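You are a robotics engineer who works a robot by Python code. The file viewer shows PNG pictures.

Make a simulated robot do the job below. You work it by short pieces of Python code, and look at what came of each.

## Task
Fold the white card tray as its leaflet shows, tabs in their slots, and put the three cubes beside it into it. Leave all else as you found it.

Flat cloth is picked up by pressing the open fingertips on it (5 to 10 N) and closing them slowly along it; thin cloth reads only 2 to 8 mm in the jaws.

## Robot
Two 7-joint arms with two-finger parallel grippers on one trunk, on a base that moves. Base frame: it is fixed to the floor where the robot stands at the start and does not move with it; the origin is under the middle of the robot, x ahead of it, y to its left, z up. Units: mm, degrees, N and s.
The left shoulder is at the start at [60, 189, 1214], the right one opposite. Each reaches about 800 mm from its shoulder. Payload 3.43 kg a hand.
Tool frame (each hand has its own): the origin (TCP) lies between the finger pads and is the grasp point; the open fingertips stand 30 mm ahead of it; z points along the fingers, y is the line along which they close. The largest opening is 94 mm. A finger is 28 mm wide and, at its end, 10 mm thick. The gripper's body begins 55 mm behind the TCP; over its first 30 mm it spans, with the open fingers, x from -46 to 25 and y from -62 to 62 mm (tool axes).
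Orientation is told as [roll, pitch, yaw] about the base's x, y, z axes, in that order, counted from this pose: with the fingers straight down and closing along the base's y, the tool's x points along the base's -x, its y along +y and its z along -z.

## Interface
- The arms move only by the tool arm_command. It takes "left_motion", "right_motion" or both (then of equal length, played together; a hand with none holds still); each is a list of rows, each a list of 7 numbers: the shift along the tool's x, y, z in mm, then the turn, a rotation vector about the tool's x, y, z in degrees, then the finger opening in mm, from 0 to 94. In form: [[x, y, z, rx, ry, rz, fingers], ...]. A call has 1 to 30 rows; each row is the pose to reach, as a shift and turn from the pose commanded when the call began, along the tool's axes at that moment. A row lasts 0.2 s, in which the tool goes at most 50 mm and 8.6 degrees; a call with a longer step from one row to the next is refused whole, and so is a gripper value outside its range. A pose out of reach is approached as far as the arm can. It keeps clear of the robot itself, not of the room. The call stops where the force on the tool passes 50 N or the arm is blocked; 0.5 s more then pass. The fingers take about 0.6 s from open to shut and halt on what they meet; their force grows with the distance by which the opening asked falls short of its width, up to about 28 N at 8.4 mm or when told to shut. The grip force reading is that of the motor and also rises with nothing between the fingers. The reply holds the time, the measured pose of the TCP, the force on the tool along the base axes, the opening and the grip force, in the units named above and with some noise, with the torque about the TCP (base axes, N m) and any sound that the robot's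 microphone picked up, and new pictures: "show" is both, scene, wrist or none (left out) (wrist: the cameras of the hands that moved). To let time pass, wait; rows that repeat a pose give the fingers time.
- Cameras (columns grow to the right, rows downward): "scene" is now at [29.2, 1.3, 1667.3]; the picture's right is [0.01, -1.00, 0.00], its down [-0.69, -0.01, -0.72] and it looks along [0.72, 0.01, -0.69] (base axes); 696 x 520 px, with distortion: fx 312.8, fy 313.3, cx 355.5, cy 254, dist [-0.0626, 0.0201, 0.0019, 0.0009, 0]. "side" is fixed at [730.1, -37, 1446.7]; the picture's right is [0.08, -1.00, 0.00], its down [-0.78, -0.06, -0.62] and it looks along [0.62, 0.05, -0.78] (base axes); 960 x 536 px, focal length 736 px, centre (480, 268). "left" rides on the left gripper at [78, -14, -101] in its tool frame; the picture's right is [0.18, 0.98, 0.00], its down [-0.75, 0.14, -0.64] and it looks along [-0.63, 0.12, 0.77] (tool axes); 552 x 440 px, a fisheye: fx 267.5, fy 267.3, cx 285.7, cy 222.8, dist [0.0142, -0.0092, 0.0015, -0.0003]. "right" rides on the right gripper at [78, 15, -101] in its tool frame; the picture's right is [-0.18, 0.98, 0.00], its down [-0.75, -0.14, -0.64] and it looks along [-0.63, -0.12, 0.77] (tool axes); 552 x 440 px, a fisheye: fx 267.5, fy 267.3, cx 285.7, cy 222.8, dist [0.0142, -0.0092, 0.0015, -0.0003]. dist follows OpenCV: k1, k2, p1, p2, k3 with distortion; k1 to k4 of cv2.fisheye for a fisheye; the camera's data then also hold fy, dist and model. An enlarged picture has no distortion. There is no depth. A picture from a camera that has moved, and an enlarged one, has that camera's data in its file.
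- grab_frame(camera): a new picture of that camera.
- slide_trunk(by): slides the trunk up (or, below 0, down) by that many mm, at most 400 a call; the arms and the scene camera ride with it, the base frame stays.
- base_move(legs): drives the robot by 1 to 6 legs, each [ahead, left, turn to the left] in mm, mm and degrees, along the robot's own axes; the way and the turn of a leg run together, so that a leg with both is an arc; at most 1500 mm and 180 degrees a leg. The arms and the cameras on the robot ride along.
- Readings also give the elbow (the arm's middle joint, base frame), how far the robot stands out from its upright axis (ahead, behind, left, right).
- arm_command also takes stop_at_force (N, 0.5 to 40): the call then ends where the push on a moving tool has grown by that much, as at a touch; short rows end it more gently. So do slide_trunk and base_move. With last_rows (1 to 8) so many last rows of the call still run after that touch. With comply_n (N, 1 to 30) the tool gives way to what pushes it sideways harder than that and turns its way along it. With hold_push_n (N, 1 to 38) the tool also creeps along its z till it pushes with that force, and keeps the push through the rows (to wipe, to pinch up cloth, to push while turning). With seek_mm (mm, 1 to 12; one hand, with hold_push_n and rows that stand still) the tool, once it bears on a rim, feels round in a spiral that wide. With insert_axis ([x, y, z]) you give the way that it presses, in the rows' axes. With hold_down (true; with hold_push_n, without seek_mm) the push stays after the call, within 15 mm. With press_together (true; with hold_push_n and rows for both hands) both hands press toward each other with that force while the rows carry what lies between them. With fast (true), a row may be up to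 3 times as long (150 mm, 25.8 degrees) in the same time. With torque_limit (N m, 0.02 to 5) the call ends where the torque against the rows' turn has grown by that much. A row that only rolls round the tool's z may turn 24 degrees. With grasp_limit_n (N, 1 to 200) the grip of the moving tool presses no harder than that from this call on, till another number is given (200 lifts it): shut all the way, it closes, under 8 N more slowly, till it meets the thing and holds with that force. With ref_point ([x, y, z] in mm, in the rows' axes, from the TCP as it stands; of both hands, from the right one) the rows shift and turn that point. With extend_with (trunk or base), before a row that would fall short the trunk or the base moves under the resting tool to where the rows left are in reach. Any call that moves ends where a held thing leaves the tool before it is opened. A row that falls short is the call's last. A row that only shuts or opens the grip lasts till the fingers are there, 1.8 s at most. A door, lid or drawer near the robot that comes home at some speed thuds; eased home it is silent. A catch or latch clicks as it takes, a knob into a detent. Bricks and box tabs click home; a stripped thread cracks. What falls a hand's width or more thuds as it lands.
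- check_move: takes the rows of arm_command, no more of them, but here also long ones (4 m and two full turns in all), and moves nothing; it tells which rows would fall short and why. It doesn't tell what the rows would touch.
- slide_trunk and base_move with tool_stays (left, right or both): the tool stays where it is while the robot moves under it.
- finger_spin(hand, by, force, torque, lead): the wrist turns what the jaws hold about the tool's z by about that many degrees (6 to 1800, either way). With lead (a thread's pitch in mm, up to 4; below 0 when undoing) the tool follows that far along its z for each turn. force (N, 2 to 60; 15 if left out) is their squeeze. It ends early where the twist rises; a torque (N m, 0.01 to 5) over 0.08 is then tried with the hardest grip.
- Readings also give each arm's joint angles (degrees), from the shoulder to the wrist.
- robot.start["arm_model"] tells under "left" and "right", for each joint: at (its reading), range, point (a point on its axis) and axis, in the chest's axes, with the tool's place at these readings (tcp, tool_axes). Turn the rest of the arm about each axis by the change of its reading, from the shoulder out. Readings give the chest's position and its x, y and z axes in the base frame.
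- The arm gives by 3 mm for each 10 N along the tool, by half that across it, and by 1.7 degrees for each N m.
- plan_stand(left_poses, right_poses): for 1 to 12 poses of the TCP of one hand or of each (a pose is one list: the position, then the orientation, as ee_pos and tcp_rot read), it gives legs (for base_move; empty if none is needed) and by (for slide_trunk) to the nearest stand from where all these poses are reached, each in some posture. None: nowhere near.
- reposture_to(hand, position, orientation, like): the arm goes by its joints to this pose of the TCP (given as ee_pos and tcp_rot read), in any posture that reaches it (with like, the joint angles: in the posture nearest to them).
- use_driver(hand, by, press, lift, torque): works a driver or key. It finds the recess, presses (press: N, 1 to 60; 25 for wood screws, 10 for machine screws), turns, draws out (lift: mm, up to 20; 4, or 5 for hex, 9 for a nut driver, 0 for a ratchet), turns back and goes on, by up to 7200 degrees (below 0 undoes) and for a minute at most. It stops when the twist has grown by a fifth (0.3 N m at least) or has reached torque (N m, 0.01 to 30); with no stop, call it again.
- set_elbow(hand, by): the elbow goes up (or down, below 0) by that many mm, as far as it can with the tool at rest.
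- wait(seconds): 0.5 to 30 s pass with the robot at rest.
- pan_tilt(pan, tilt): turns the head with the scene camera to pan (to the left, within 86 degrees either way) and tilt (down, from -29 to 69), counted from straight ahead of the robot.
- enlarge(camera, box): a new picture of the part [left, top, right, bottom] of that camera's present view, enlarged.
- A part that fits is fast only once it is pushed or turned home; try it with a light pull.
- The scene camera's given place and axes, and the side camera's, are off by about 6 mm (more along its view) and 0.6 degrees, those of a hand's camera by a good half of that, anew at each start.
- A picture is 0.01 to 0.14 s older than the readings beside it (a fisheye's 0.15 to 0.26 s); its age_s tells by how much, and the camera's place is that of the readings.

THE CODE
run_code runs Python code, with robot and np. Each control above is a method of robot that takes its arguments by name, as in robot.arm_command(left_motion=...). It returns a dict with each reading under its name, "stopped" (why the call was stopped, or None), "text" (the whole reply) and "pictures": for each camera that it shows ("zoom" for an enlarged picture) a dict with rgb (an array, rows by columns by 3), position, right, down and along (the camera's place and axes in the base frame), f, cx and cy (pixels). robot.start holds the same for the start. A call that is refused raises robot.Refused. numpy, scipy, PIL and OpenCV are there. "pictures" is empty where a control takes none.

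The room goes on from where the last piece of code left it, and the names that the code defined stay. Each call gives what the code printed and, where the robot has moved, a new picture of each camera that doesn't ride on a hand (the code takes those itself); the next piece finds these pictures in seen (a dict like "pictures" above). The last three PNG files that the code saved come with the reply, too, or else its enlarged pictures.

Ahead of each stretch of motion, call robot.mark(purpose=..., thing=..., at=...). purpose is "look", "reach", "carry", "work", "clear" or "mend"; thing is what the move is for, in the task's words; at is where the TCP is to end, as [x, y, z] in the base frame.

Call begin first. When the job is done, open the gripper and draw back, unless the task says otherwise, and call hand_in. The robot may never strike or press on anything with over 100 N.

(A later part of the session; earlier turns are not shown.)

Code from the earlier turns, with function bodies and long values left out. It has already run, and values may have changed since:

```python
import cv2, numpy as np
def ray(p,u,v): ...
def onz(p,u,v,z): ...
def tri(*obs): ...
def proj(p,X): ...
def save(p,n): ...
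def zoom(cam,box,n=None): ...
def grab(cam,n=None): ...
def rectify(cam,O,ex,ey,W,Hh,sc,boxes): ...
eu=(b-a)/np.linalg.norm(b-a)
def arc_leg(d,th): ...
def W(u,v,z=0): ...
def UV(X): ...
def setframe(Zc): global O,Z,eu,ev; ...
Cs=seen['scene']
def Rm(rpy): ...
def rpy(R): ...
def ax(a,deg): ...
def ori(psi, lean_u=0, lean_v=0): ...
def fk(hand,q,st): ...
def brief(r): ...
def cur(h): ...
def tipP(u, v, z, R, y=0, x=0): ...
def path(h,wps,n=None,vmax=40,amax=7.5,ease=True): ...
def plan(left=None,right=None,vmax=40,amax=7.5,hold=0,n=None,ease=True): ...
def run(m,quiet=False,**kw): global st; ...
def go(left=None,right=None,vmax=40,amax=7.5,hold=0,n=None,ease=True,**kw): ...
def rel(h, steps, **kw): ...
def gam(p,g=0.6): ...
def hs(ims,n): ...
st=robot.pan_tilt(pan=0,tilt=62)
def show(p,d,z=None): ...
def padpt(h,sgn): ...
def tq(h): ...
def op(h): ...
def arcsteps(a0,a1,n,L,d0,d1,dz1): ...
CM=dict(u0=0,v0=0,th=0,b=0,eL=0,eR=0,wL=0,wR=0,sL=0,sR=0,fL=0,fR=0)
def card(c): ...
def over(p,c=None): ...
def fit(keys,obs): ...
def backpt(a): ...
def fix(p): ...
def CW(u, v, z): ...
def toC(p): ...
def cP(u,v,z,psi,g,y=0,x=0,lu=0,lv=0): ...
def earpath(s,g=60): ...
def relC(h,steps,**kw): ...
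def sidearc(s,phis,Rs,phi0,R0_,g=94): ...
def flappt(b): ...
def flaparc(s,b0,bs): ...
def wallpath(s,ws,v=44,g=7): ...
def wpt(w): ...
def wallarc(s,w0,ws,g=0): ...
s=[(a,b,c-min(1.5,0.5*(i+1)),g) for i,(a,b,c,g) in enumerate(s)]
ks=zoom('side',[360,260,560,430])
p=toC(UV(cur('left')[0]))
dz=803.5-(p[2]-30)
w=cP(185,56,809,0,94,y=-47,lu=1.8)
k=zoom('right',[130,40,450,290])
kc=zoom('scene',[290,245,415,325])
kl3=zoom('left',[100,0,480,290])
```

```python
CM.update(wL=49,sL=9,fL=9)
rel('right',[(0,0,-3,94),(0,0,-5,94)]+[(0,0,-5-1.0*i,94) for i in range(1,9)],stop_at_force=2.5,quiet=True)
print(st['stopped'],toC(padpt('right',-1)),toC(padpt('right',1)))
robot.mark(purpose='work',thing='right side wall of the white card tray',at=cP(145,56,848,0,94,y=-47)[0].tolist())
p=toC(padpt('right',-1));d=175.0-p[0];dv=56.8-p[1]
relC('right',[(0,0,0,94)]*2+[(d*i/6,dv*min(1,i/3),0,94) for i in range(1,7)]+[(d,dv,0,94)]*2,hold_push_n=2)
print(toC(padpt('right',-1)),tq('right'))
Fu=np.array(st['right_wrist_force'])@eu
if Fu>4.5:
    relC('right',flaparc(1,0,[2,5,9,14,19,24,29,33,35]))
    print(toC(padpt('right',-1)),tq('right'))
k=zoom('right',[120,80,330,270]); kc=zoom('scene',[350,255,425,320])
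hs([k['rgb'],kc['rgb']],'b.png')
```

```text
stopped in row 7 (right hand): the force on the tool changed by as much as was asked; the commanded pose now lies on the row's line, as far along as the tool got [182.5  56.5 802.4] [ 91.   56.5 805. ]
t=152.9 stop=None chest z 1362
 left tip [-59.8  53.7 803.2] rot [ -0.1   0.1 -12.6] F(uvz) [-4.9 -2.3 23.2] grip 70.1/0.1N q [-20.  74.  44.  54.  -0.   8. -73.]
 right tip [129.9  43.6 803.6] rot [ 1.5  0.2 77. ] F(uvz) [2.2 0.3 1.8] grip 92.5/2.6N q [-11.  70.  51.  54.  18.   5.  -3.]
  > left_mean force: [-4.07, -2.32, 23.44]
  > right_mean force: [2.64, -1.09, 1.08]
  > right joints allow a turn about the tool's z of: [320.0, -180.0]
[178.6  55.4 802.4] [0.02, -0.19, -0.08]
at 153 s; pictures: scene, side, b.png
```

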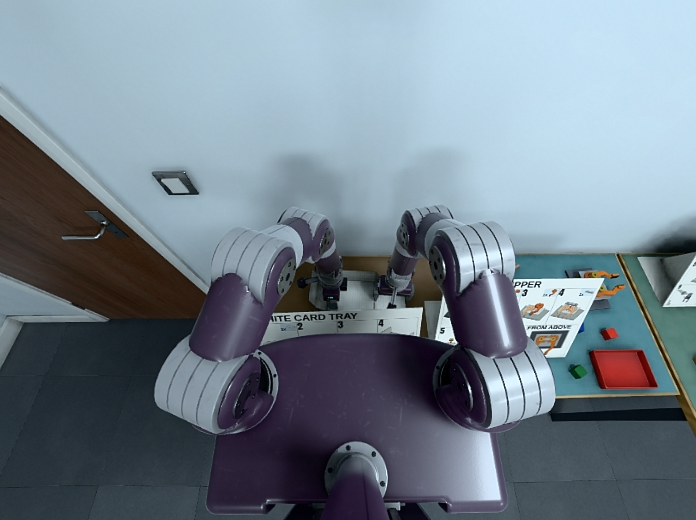

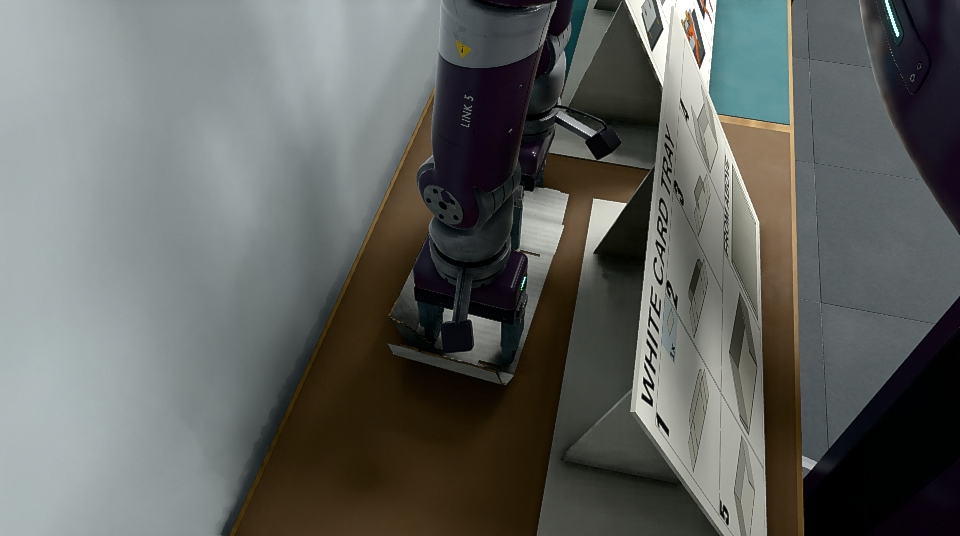

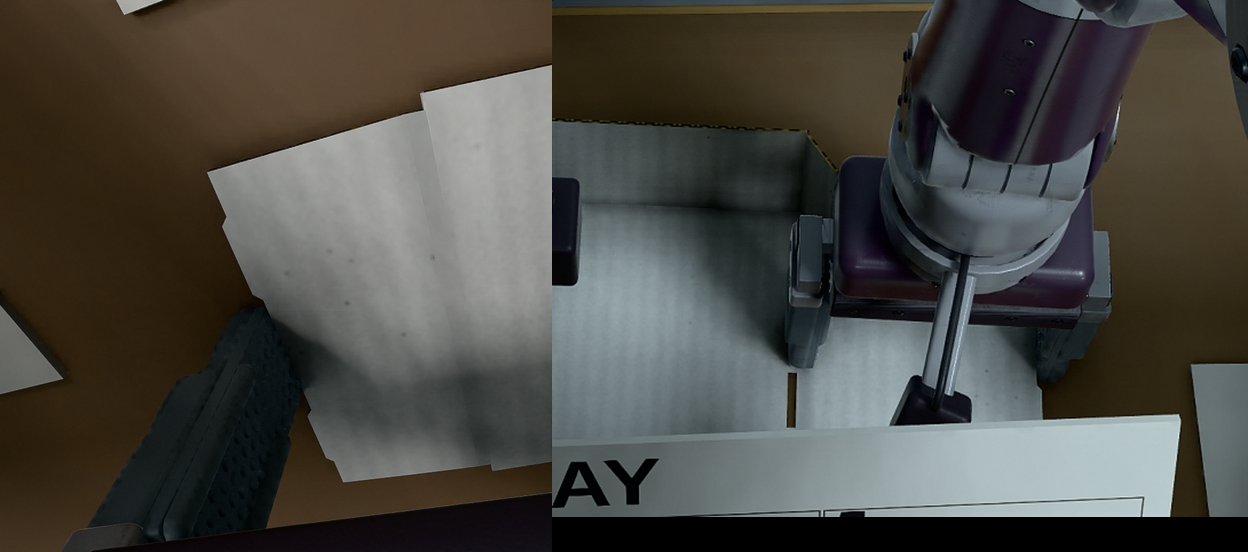

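```python
relC('right',[(-1,0,0,94),(-2,0,0,94),(-2,0,0,94)],hold_push_n=2,quiet=True)
Fu=np.array(st['right_wrist_force'])@eu;print(Fu,toC(padpt('right',-1)))
if Fu>4.5:
    relC('right',flaparc(1,0,[2,5,9,14,19,24,29,33,35]))
    print(toC(padpt('right',-1)),tq('right'))
    Fu=np.array(st['right_wrist_force'])@eu
    if Fu>3:
        relC('right',flaparc(1,35,[38,43,49,55,61,67,72,76,78]))
        print(toC(padpt('right',-1)),tq('right'))
k=zoom('right',[120,80,330,270]); kc=zoom('scene',[350,255,425,320])
hs([k['rgb'],kc['rgb']],'b.png')
```

```text
9.516189994660866 [178.   55.1 802.5]
t=155.9 stop=None chest z 1363
 left tip [-59.8  53.8 803.2] rot [ -0.1   0.1 -12.7] F(uvz) [-4.3 -3.8 23.6] grip 70.1/0.0N q [-20.  74.  44.  54.  -0.   8. -73.]
 right tip [120.   43.8 828.7] rot [ 1.3  0.  77.1] F(uvz) [5.9 0.7 3. ] grip 93.3/3.3N q [-13.  65.  51.  60.  17.   4.  -1.]
  > right joints allow a turn about the tool's z of: [320.0, -180.0]
[169.   55.1 827.6] [0.06, -0.37, 0.04]
t=157.8 stop=None chest z 1363
 left tip [-59.7  53.8 803.2] rot [ -0.1   0.  -12.7] F(uvz) [-2.3 -3.5 23.3] grip 70.1/0.1N q [-20.  74.  44.  54.   0.   8. -73.]
 right tip [ 91.8  46.4 846.2] rot [ 1.6  0.1 77. ] F(uvz) [ 0.6 -0.4 -0.1] grip 92.1/0.9N q [-17.  62.  49.  64.  18.   5.   3.]
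  > right joints allow a turn about the tool's z of: [310.0, -180.0]
[140.1  56.  844.9] [0.03, -0.05, 0.0]
at 158 s; pictures: scene, side, b.png
```

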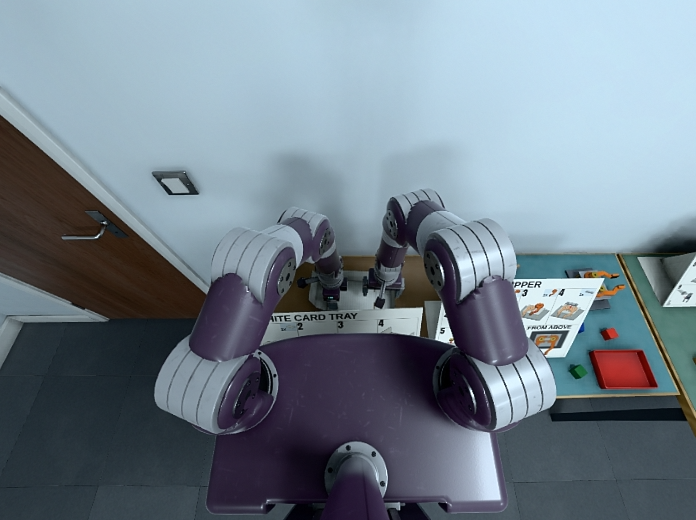

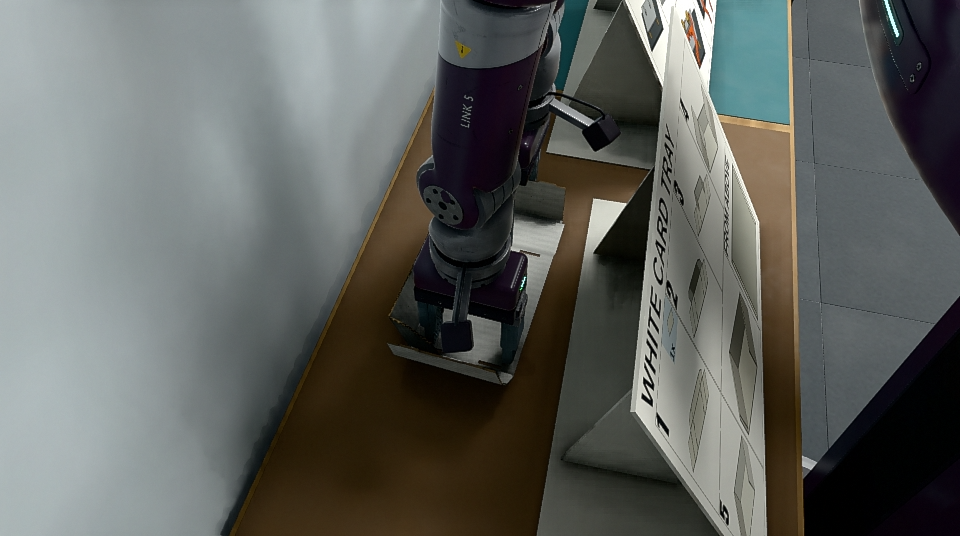

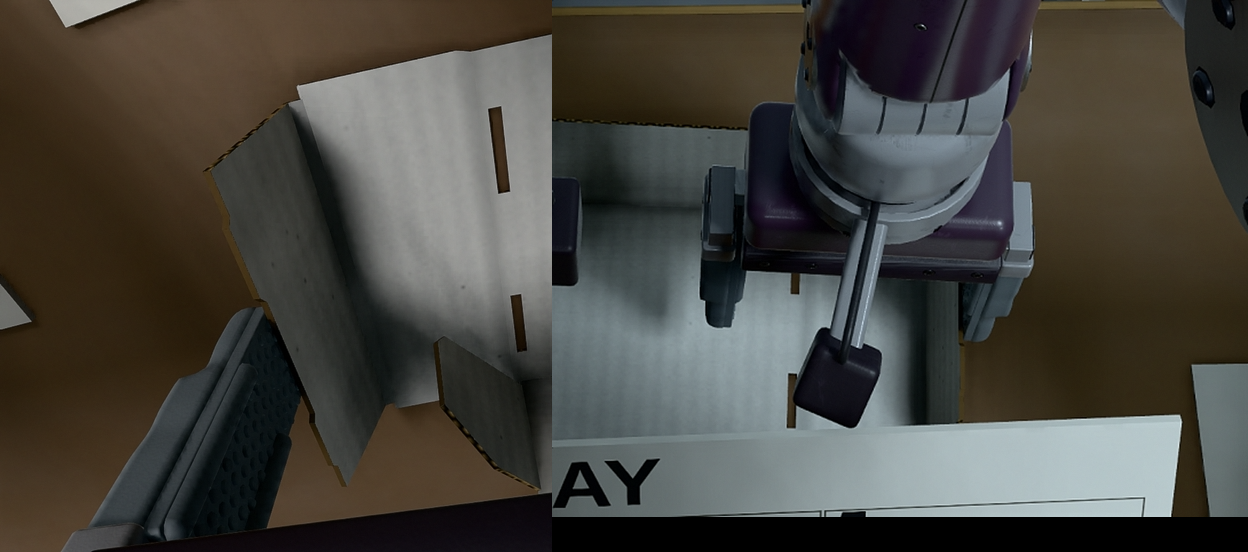

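```python
go(right=[cP(137,54,838,0,80,y=-40,lu=1),cP(134,47,823,0,60,y=-30),cP(134,44,823,0,30,y=-15),cP(131.3,44,823,0,5)],vmax=16,quiet=True)
relC('right',[(0,0,0,0)]*2,grasp_limit_n=12)
print(toC(padpt('right',-1)),tq('right'))
k0=zoom('right',[150,80,400,270])
if st['right_grip_width']>5.4 and abs(st['right_wrist_force'][2])<4:
    robot.mark(purpose='work',thing='right side wall of the white card tray',at=cP(68,44,868,0,0)[0].tolist())
    ws=[3,8,15,23,31,39,47,55,62,66]
    s=[(a,b,c-np.interp(w,[0,45,99],[0,1.5,3.5]),g) for w,(a,b,c,g) in zip(ws,wallarc(1,0,ws))]
    relC('right',s,stop_at_force=10)
    print(toC(padpt('right',-1)),tq('right'))
k=zoom('right',[150,80,400,270]); ks=zoom('side',[380,170,580,400])
CM.update(wR=66,sR=12,fR=12)
hs([k0['rgb'],k['rgb'],over(ks)],'b.png')
```

```text
t=161.1 stop=None chest z 1363
 left tip [-59.7  53.9 803.2] rot [ -0.1   0.  -12.7] F(uvz) [-1.8 -2.9 24.2] grip 70.5/0.0N q [-20.  74.  44.  54.   0.   8. -73.]
 right tip [128.7  32.9 823.3] rot [ 0.2  0.1 77.5] F(uvz) [0.3 0.1 1. ] grip 4.9/12.2N q [-13.  66.  48.  65.  10.   1.   6.]
  > left_mean force: [-2.36, -2.39, 23.25]
  > right_mean force: [0.5, -0.25, 0.38]
  > right joints allow a turn about the tool's z of: [320.0, -350.0]
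[134.2  44.7 823.3] [0.01, 0.0, 0.01]
at 161 s; pictures: scene, side
```

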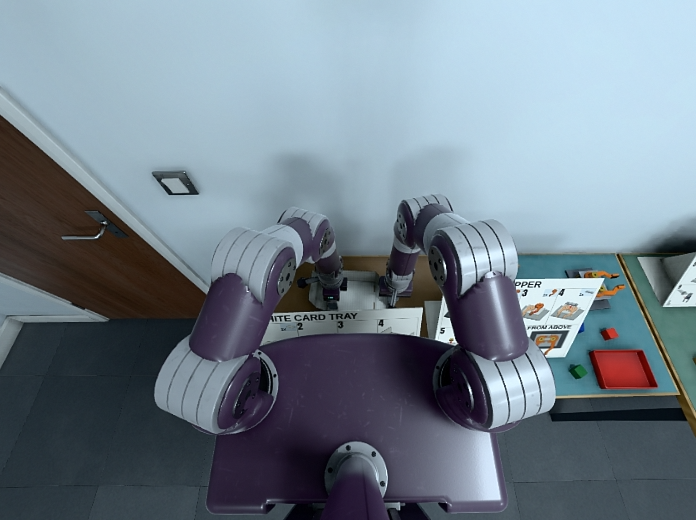

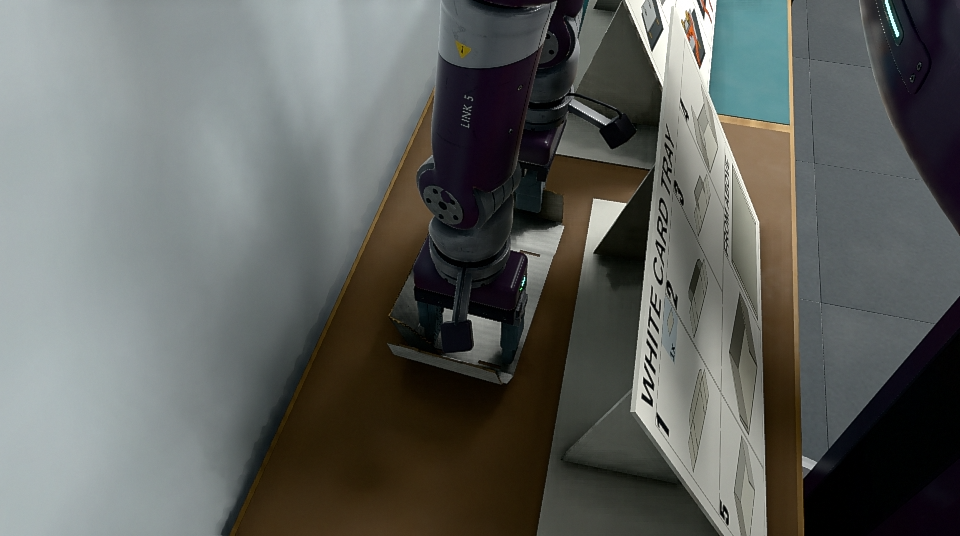

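```python
k=zoom('right',[200,90,370,260]); ks=zoom('side',[490,160,600,260])
hs([gam(k,0.7),ks['rgb']],'a.png')
```

```text
at 161 s; pictures: a.png
```

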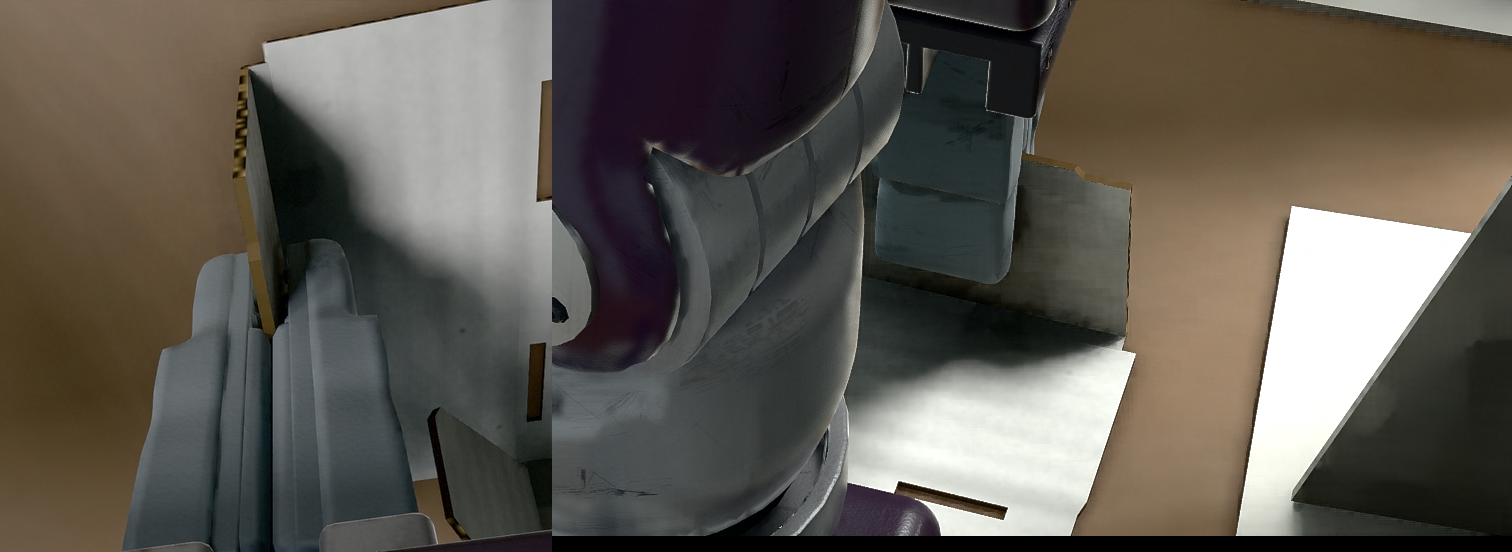

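```python
robot.mark(purpose='work',thing='right side wall of the white card tray',at=cP(68,44,868,0,0)[0].tolist())
ws=[3,8,15,23,31,39,47,55,62,66]
zc_=lambda w: np.interp(w,[0,45,110],[0,1.5,5])
s=[(a,b,c-zc_(w),g) for w,(a,b,c,g) in zip(ws,wallarc(1,0,ws))]
relC('right',s,stop_at_force=10)
print(toC(padpt('right',-1)),tq('right'))
k=zoom('right',[150,80,400,270]); ks=zoom('side',[380,170,580,400]);kc=zoom('scene',[350,255,425,320])
CM.update(wR=66,sR=12,fR=12)
hs([k['rgb'],over(ks)],'b.png');hs([kc['rgb']],'a.png')
```

```text
t=164.0 stop=None chest z 1363
 left tip [-59.6  54.  803.2] rot [  0.    0.  -12.6] F(uvz) [-2.6 -2.7 23.7] grip 70.5/0.1N q [-20.  74.  44.  54.   0.   8. -73.]
 right tip [100.2  34.3 866.5] rot [ 0.1  0.  77.1] F(uvz) [3.9 1.5 4.5] grip 5.2/12.3N q [-18.  62.  40.  78.  10.   0.  11.]
  > right joints allow a turn about the tool's z of: [310.0, -350.0]
[105.8  44.5 866.5] [-0.13, -0.17, -0.06]
at 164 s; pictures: scene, side, b.png, a.png
```

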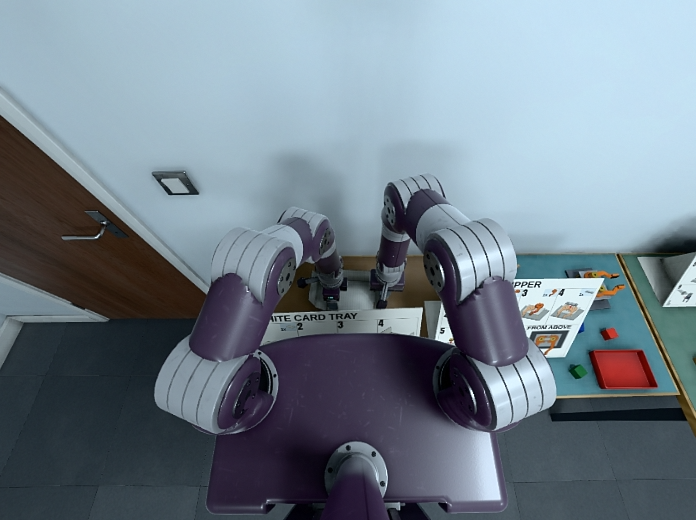

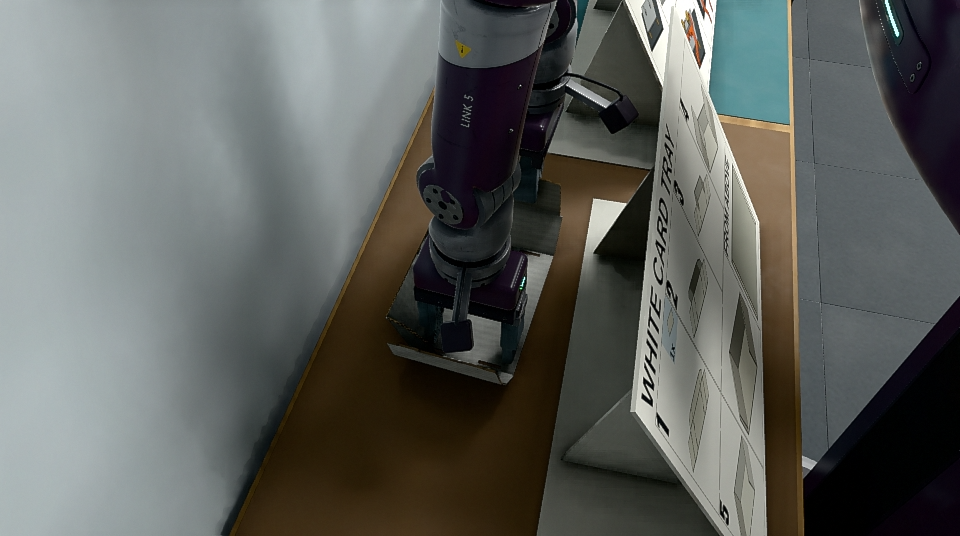

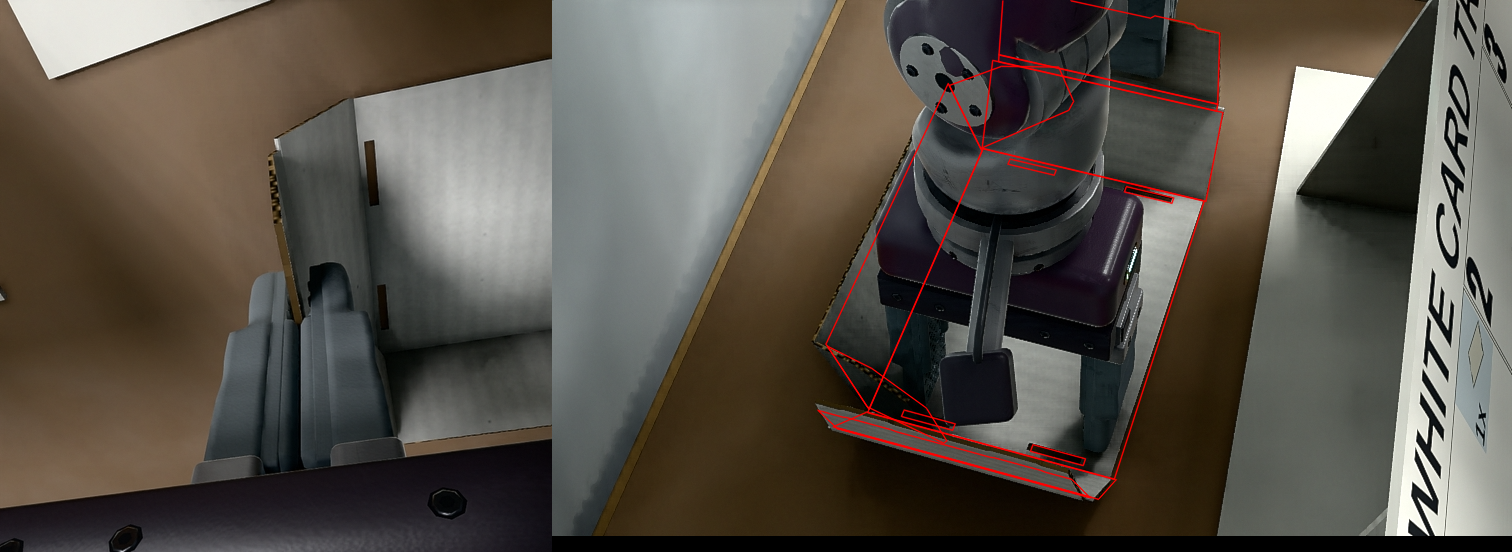

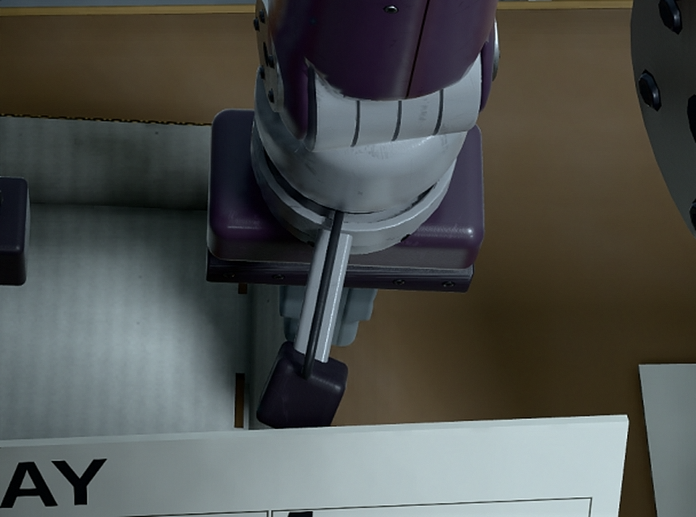

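```python
ws=[70,77,85,93,100,105,108]
s=[(a,b,c+np.interp(w,[66,80,110],[0,0.8,0]),g) for w,(a,b,c,g) in zip(ws,wallarc(1,66,ws))]
relC('right',s,stop_at_force=12)
print(toC(padpt('right',-1)),tq('right'))
robot.mark(purpose='clear',thing='right side wall of the white card tray',at=cP(92,46,868,0,94)[0].tolist())
relC('right',[(2,0,0.5,14),(5,0,1,28),(9,0,1,44),(14,0,0,60),(19,0,-1,76),(23,0,-1,88),(25,0,-1,88)],grasp_limit_n=200)
print(toC(padpt('right',-1)))
k=zoom('right',[130,40,450,290]); ks=zoom('side',[380,170,580,400]); kc=zoom('scene',[290,245,415,325])
CM.update(wR=50,sR=9,fR=9,eR=70)
hs([over(k),over(ks)],'b.png');hs([k['rgb'],over(kc)],'a.png')
```

```text
t=166.3 stop=stopped in row 7 (right hand): the force on the tool changed by as much as was asked; the commanded pose now lies on the row's line, as far along as the tool got chest z 1363
 left tip [-59.6  54.1 803.2] rot [  0.    0.  -12.7] F(uvz) [-1.2 -2.7 22.9] grip 70.5/0.2N q [-20.  74.  44.  54.   0.   8. -73.]
 right tip [ 68.   36.6 873.8] rot [ 0.1  0.3 77.2] F(uvz) [0.5 1.3 0.6] grip 5.2/12.7N q [-23.  64.  32.  82.   8.   1.  18.]
  > right joints allow a turn about the tool's z of: [60.0, -190.0]
  > stopped in row 7 (right hand): the force on the tool changed by as much as was asked; the commanded pose now lies on the row's line, as far along as the tool got
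[ 73.6  44.9 873.8] [0.09, -0.09, -0.04]
t=168.0 stop=None chest z 1363
 left tip [-59.5  54.  803.2] rot [ -0.1   0.  -12.6] F(uvz) [-3.  -3.8 23.4] grip 70.5/0.1N q [-20.  74.  44.  54.   0.   8. -73.]
 right tip [ 93.2  35.2 873. ] rot [ 0.   0.3 77.2] F(uvz) [-0.1 -0.1  0.2] grip 88.3/0.0N q [-19.  62.  37.  80.   8.   1.  14.]
  > right joints allow a turn about the tool's z of: [310.0, -190.0]
[140.3  45.  873. ]
at 168 s; pictures: scene, side, b.png, a.png
```

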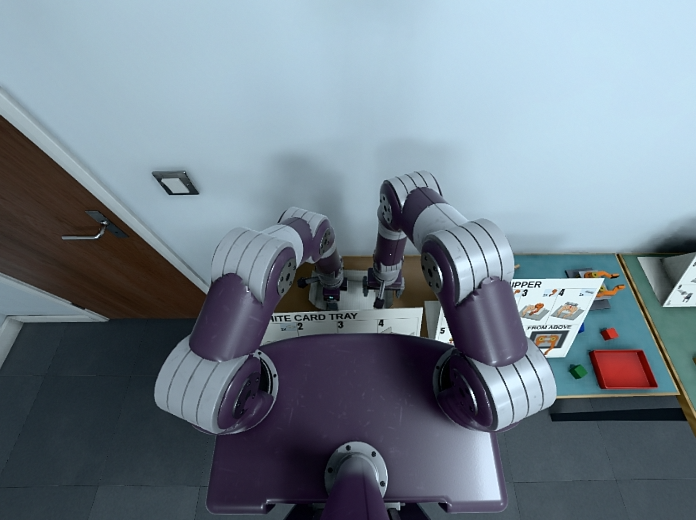

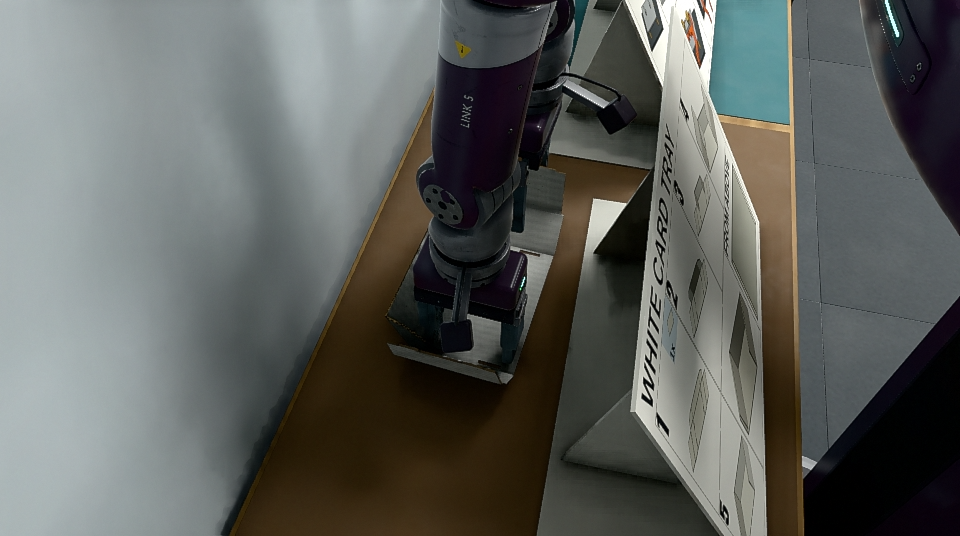

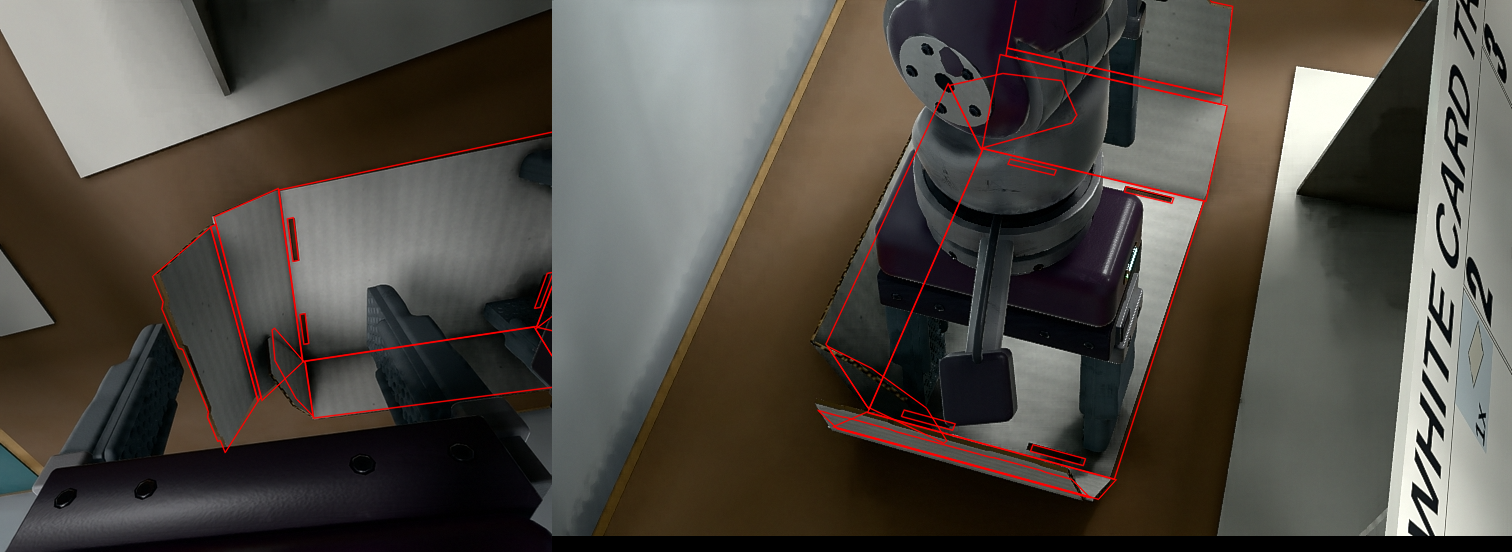

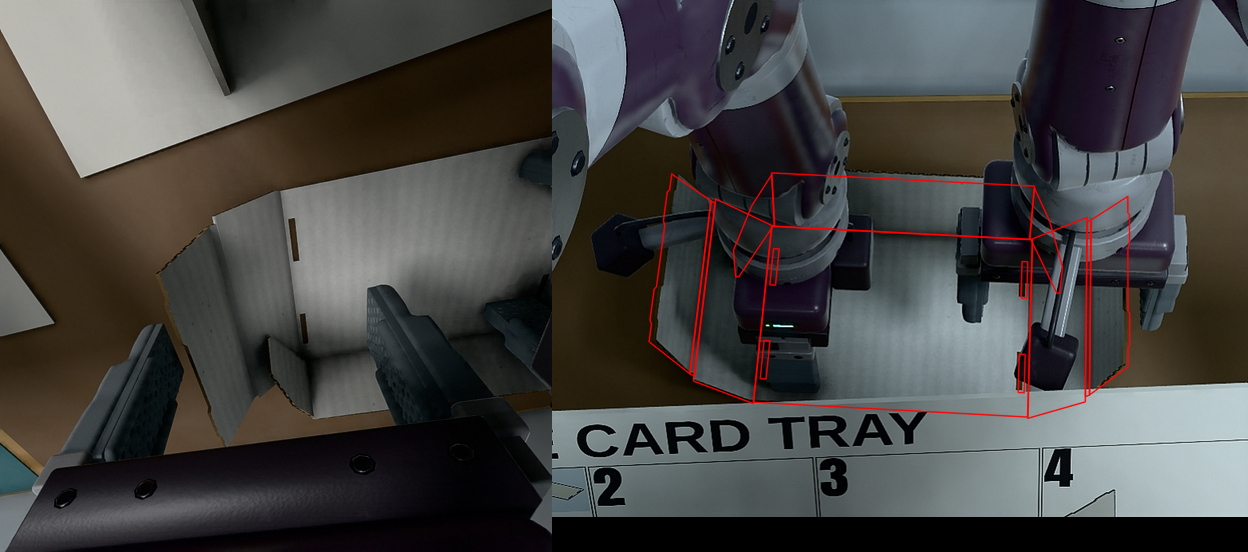

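```python
print('leaflet 2 corner',UV(tri((Cs,441,227),(seen['scene'],445,280))[0]))
CM.update(b=66,eR=66)
wl=cP(-56,113.6,805.5,-90,6)
robot.mark(purpose='reach',thing='back wall of the white card tray (hold it upright)',at=wl[0].tolist())
rel('left',[(0,0,8,70),(0,0,20,70)],quiet=True)
go(left=[cP(-56,54,858,-90,62),cP(-56,110,868,-90,40),cP(-56,123,850,-90,36),cP(-56,123,807,-90,36)],
   right=[cP(98,48,902,0,84),cP(150,56,905,0,36),cP(165,56,893,0,30),cP(164,56,874,0,30)],vmax=22)
print(toC(padpt('left',1)),toC(padpt('left',-1)),toC(padpt('right',1)))
k=zoom('right',[170,60,450,290]); ks=zoom('side',[350,220,550,400]); kl3=zoom('left',[150,60,450,290])
hs([over(k),over(ks)],'b.png');hs([over(kl3)],'a.png')
```

```text
leaflet 2 corner [ 246.9   -7.6 1049.1]
t=172.3 stop=None chest z 1358
 left tip [-52.8 123.3 806.1] rot [ -0.2  -0.2 -13. ] F(uvz) [ 0.7 -0.3 -0.1] grip 37.7/0.1N q [-18.  82.  33.  44.   1.  21. -76.]
 right tip [160.8  42.3 873.1] rot [ 0.   0.1 77.2] F(uvz) [-0.4  0.   0.3] grip 29.2/0.0N q [-7. 57. 45. 78.  1.  0.  9.]
  > left joints allow a turn about the tool's z of: [90.0, -240.0]
  > right joints allow a turn about the tool's z of: [320.0, -340.0]
[-54.6 143.4 806. ] [-54.7 105.7 806.2] [148.7  56.  873.1]
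at 172 s; pictures: scene, side, b.png, a.png
```

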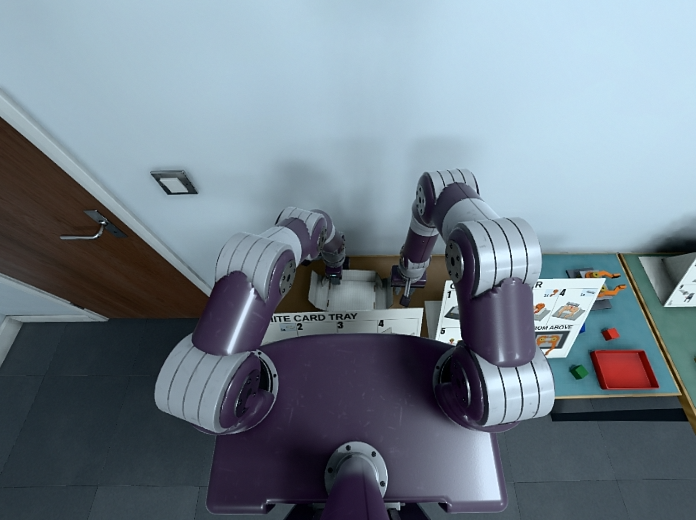

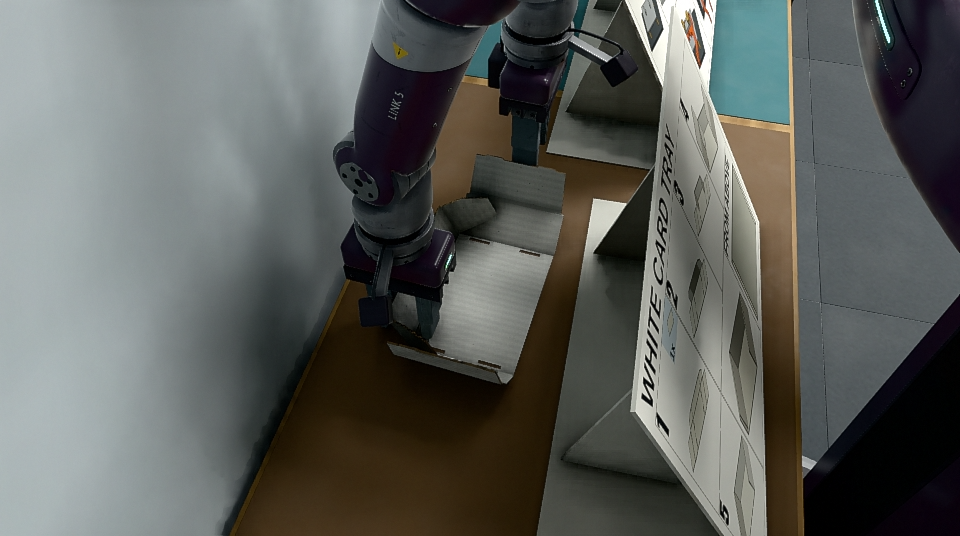

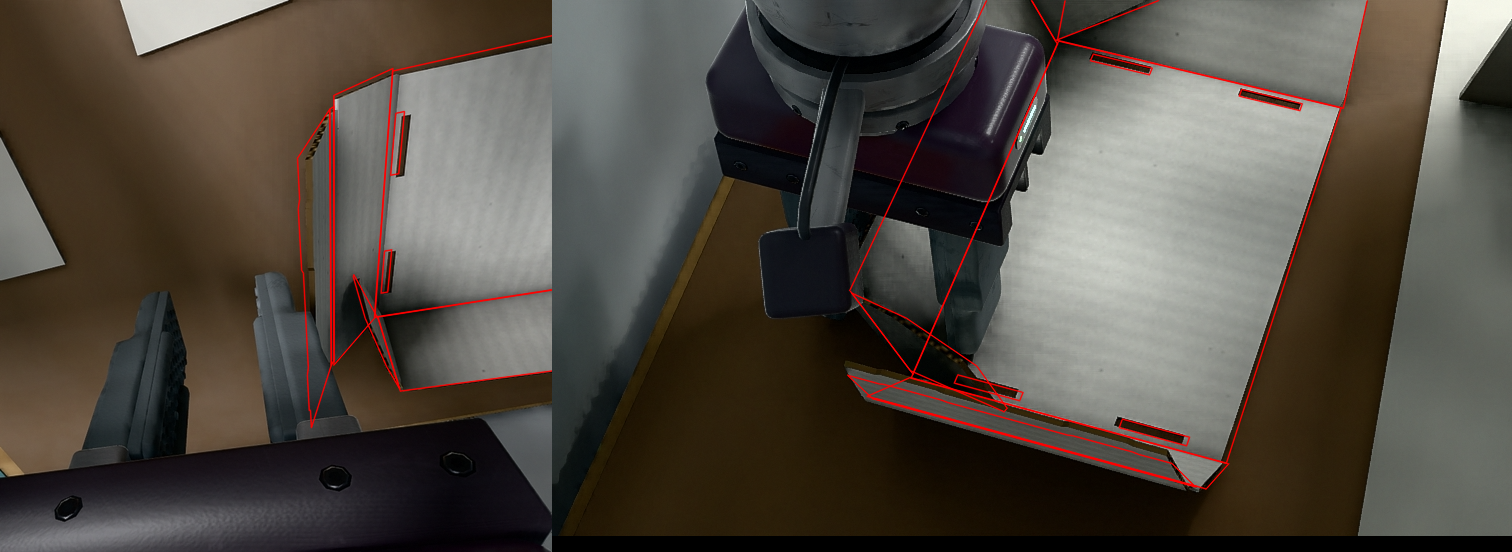

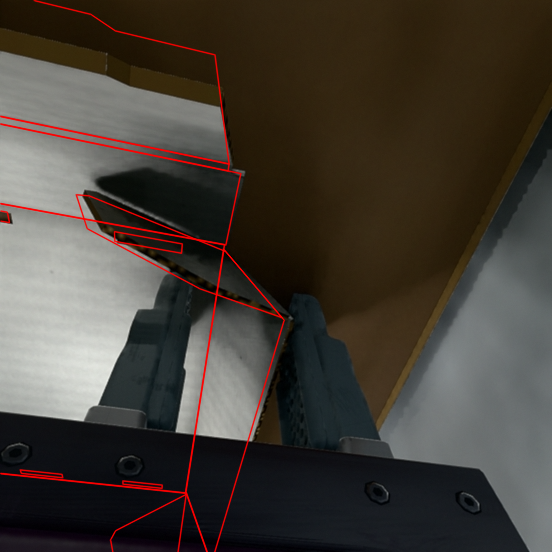

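```python
robot.mark(purpose='work',thing='back wall of the white card tray (hold it upright)',at=wl[0].tolist())
relC('left',[(0,-1.5,0,34),(0,-3.5,0,28),(0,-5.5,0,23),(0,-7.5,0,19),(0,-9,0,15),(0,-9.6,0,11),(0,-9.6,0,7.5),(0,-9.6,0,0)],grasp_limit_n=200)
relC('left',[(0,0,0,0)]*6,hold_push_n=14,hold_down=True,grasp_limit_n=20)
print(toC(padpt('left',1)),toC(padpt('left',-1)))
k=zoom('right',[200,60,480,290]); ks=zoom('side',[370,140,590,400])
CM.update(b=90,eL=85,eR=85)
hs([over(k),over(ks)],'b.png');hs([k['rgb'],ks['rgb']],'a.png')
```

```text
t=174.5 stop=None chest z 1358
 left tip [-54.9 111.8 806.6] rot [ -0.3  -0.1 -13.1] F(uvz) [-0.3  0.   0.4] grip 5.7/28.0N q [-18.  80.  35.  46.   0.  19. -76.]
 right tip [160.8  42.5 872.9] rot [ 0.   0.1 77.2] F(uvz) [0.2 0.6 0.3] grip 29.2/0.0N q [-7. 57. 45. 78.  1.  0.  9.]
  > left_mean force: [0.2, -0.58, 1.22]
  > right_mean force: [0.29, 0.0, 0.09]
  > left joints allow a turn about the tool's z of: [90.0, -240.0]
t=175.9 stop=None chest z 1359
 left tip [-54.1 113.4 806.4] rot [  0.1  -0.1 -13.2] F(uvz) [ 0.4 -0.4 12.8] grip 5.8/17.2N q [-18.  80.  35.  46.   0.  19. -76.]
 right tip [160.9  41.9 873.1] rot [ 0.   0.1 77.2] F(uvz) [0.2 0.2 0.3] grip 29.2/0.0N q [-7. 57. 45. 78.  1.  0.  9.]
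  > left_mean force: [-1.49, -1.75, 13.1]
  > right_mean force: [0.02, -0.21, 0.15]
  > left joints allow a turn about the tool's z of: [90.0, -240.0]
[-55.4 117.4 806.4] [-55.4 111.6 806.4]
at 176 s; pictures: scene, side, b.png, a.png
```

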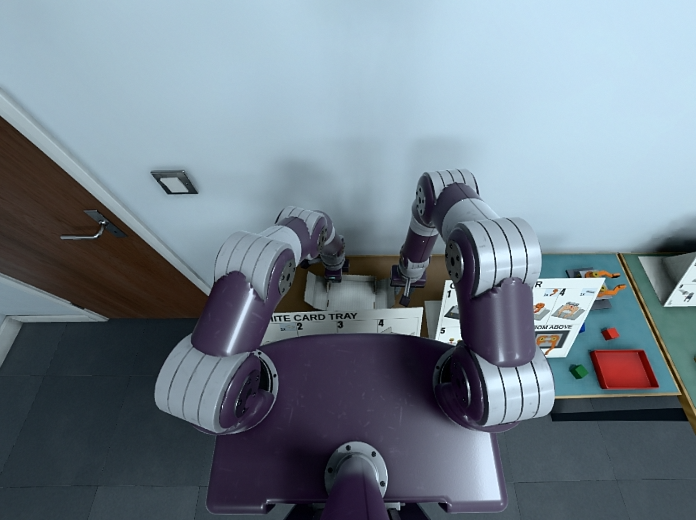

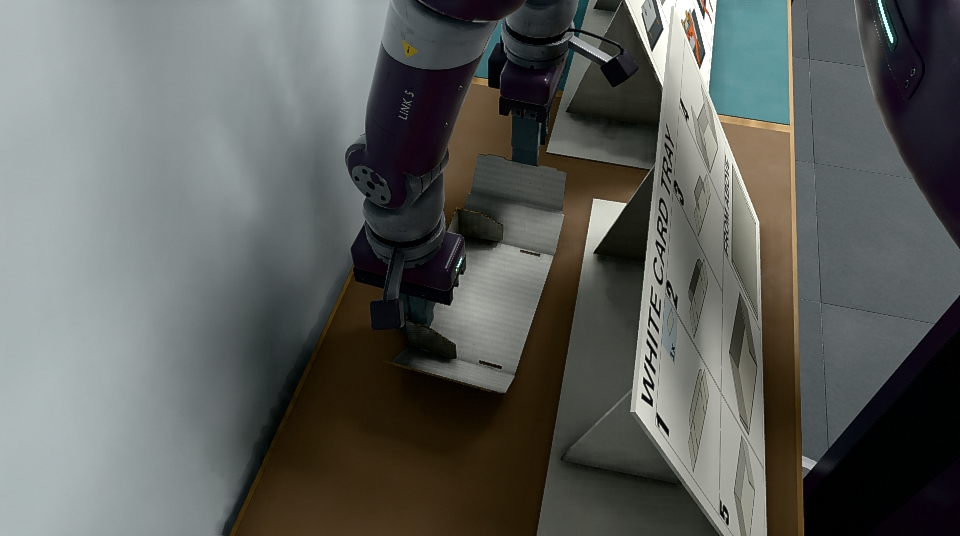

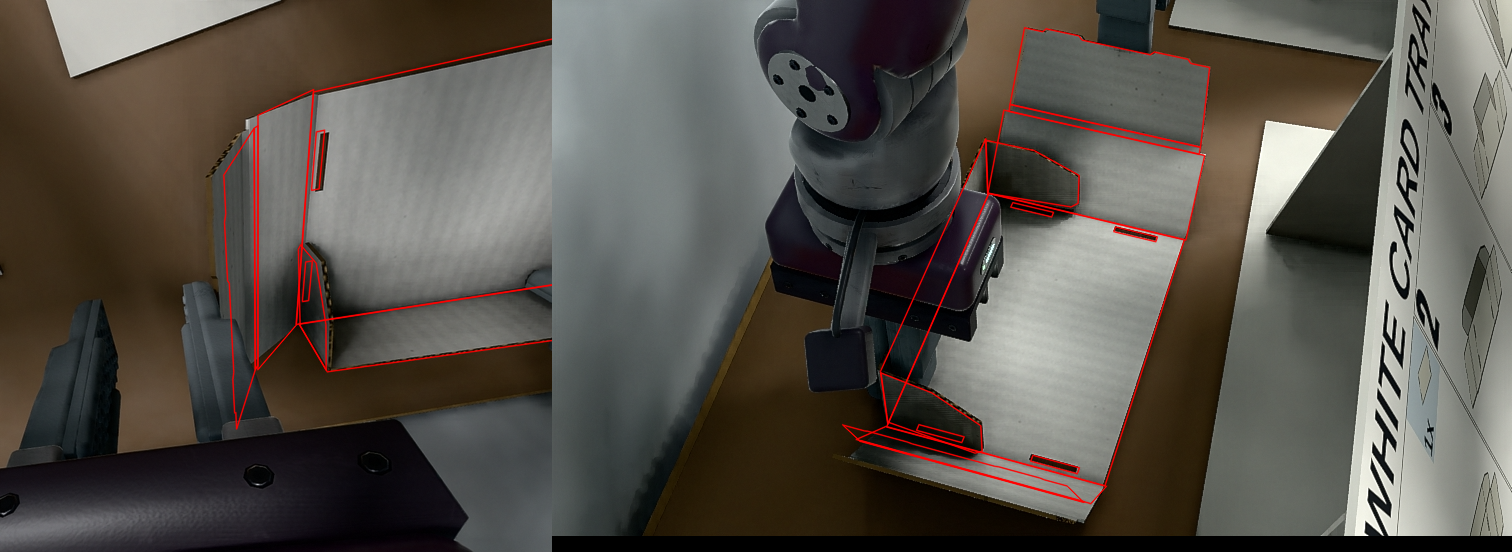

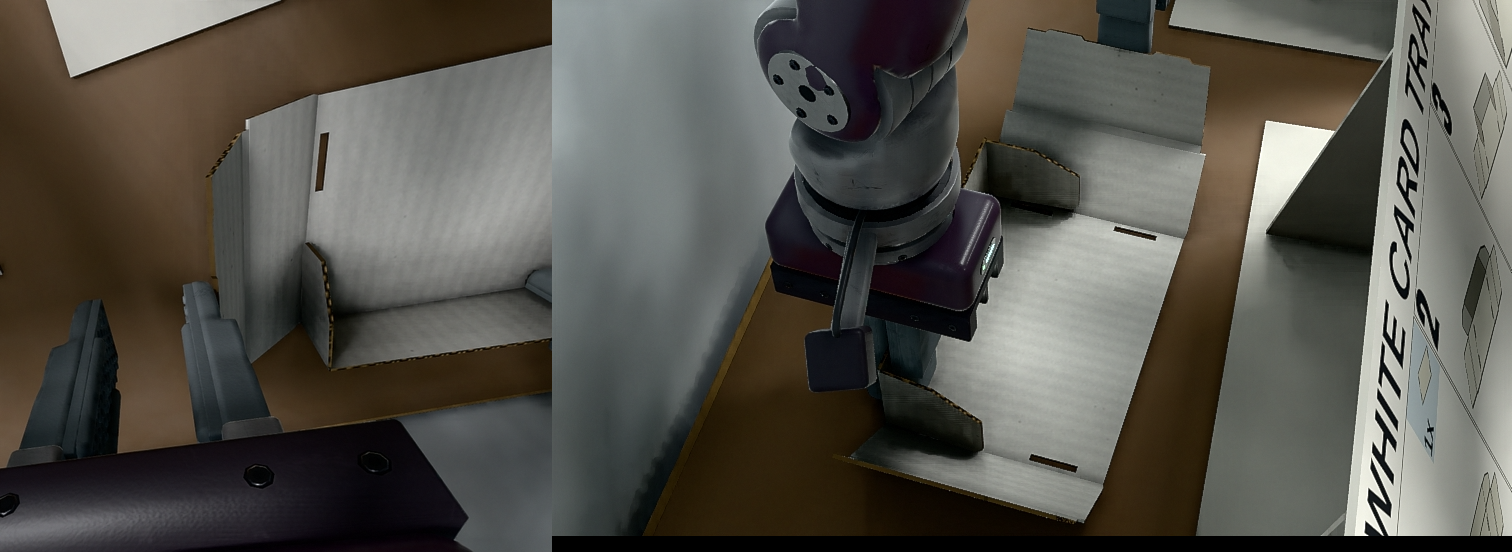

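```python
def rollP(s,up,z,g,v=56): return cP(s*up,v,z,0,g,y=s*g/2)
robot.mark(purpose='work',thing='right flap of the white card tray',at=cP(79,56,815,0,12)[0].tolist())
A=[(141,873,33),(128,879,40),(112,883,47),(92,885,47),(74,881,47),(64,875,47)]
go(right=[rollP(1,*a) for a in A],vmax=8,hold=1)
print(toC(padpt('right',1)),toC(padpt('right',-1)))
k=zoom('right',[180,70,440,280]); ks=zoom('side',[420,150,600,310])
CM.update(wR=88,sR=28,fR=28,wL=38)
hs([over(k),over(ks)],'b.png');hs([k['rgb'],ks['rgb']],'a.png')
```

```text
t=179.0 stop=None chest z 1365
 left tip [-54.  113.4 806.4] rot [  0.1  -0.1 -13.2] F(uvz) [-1.3 -0.9 12.2] grip 5.7/16.8N q [-18.  82.  34.  45.   0.  19. -76.]
 right tip [ 85.3  46.8 874.4] rot [ 0.   0.2 77.2] F(uvz) [-0.1 -0.2  0.9] grip 46.3/0.2N q [-19.  68.  26.  86.   8.   0.  15.]
  > right joints allow a turn about the tool's z of: [310.0, -350.0]
[ 64.5  56.1 874.4] [110.8  56.1 874.4]
at 179 s; pictures: scene, side, b.png, a.png
```

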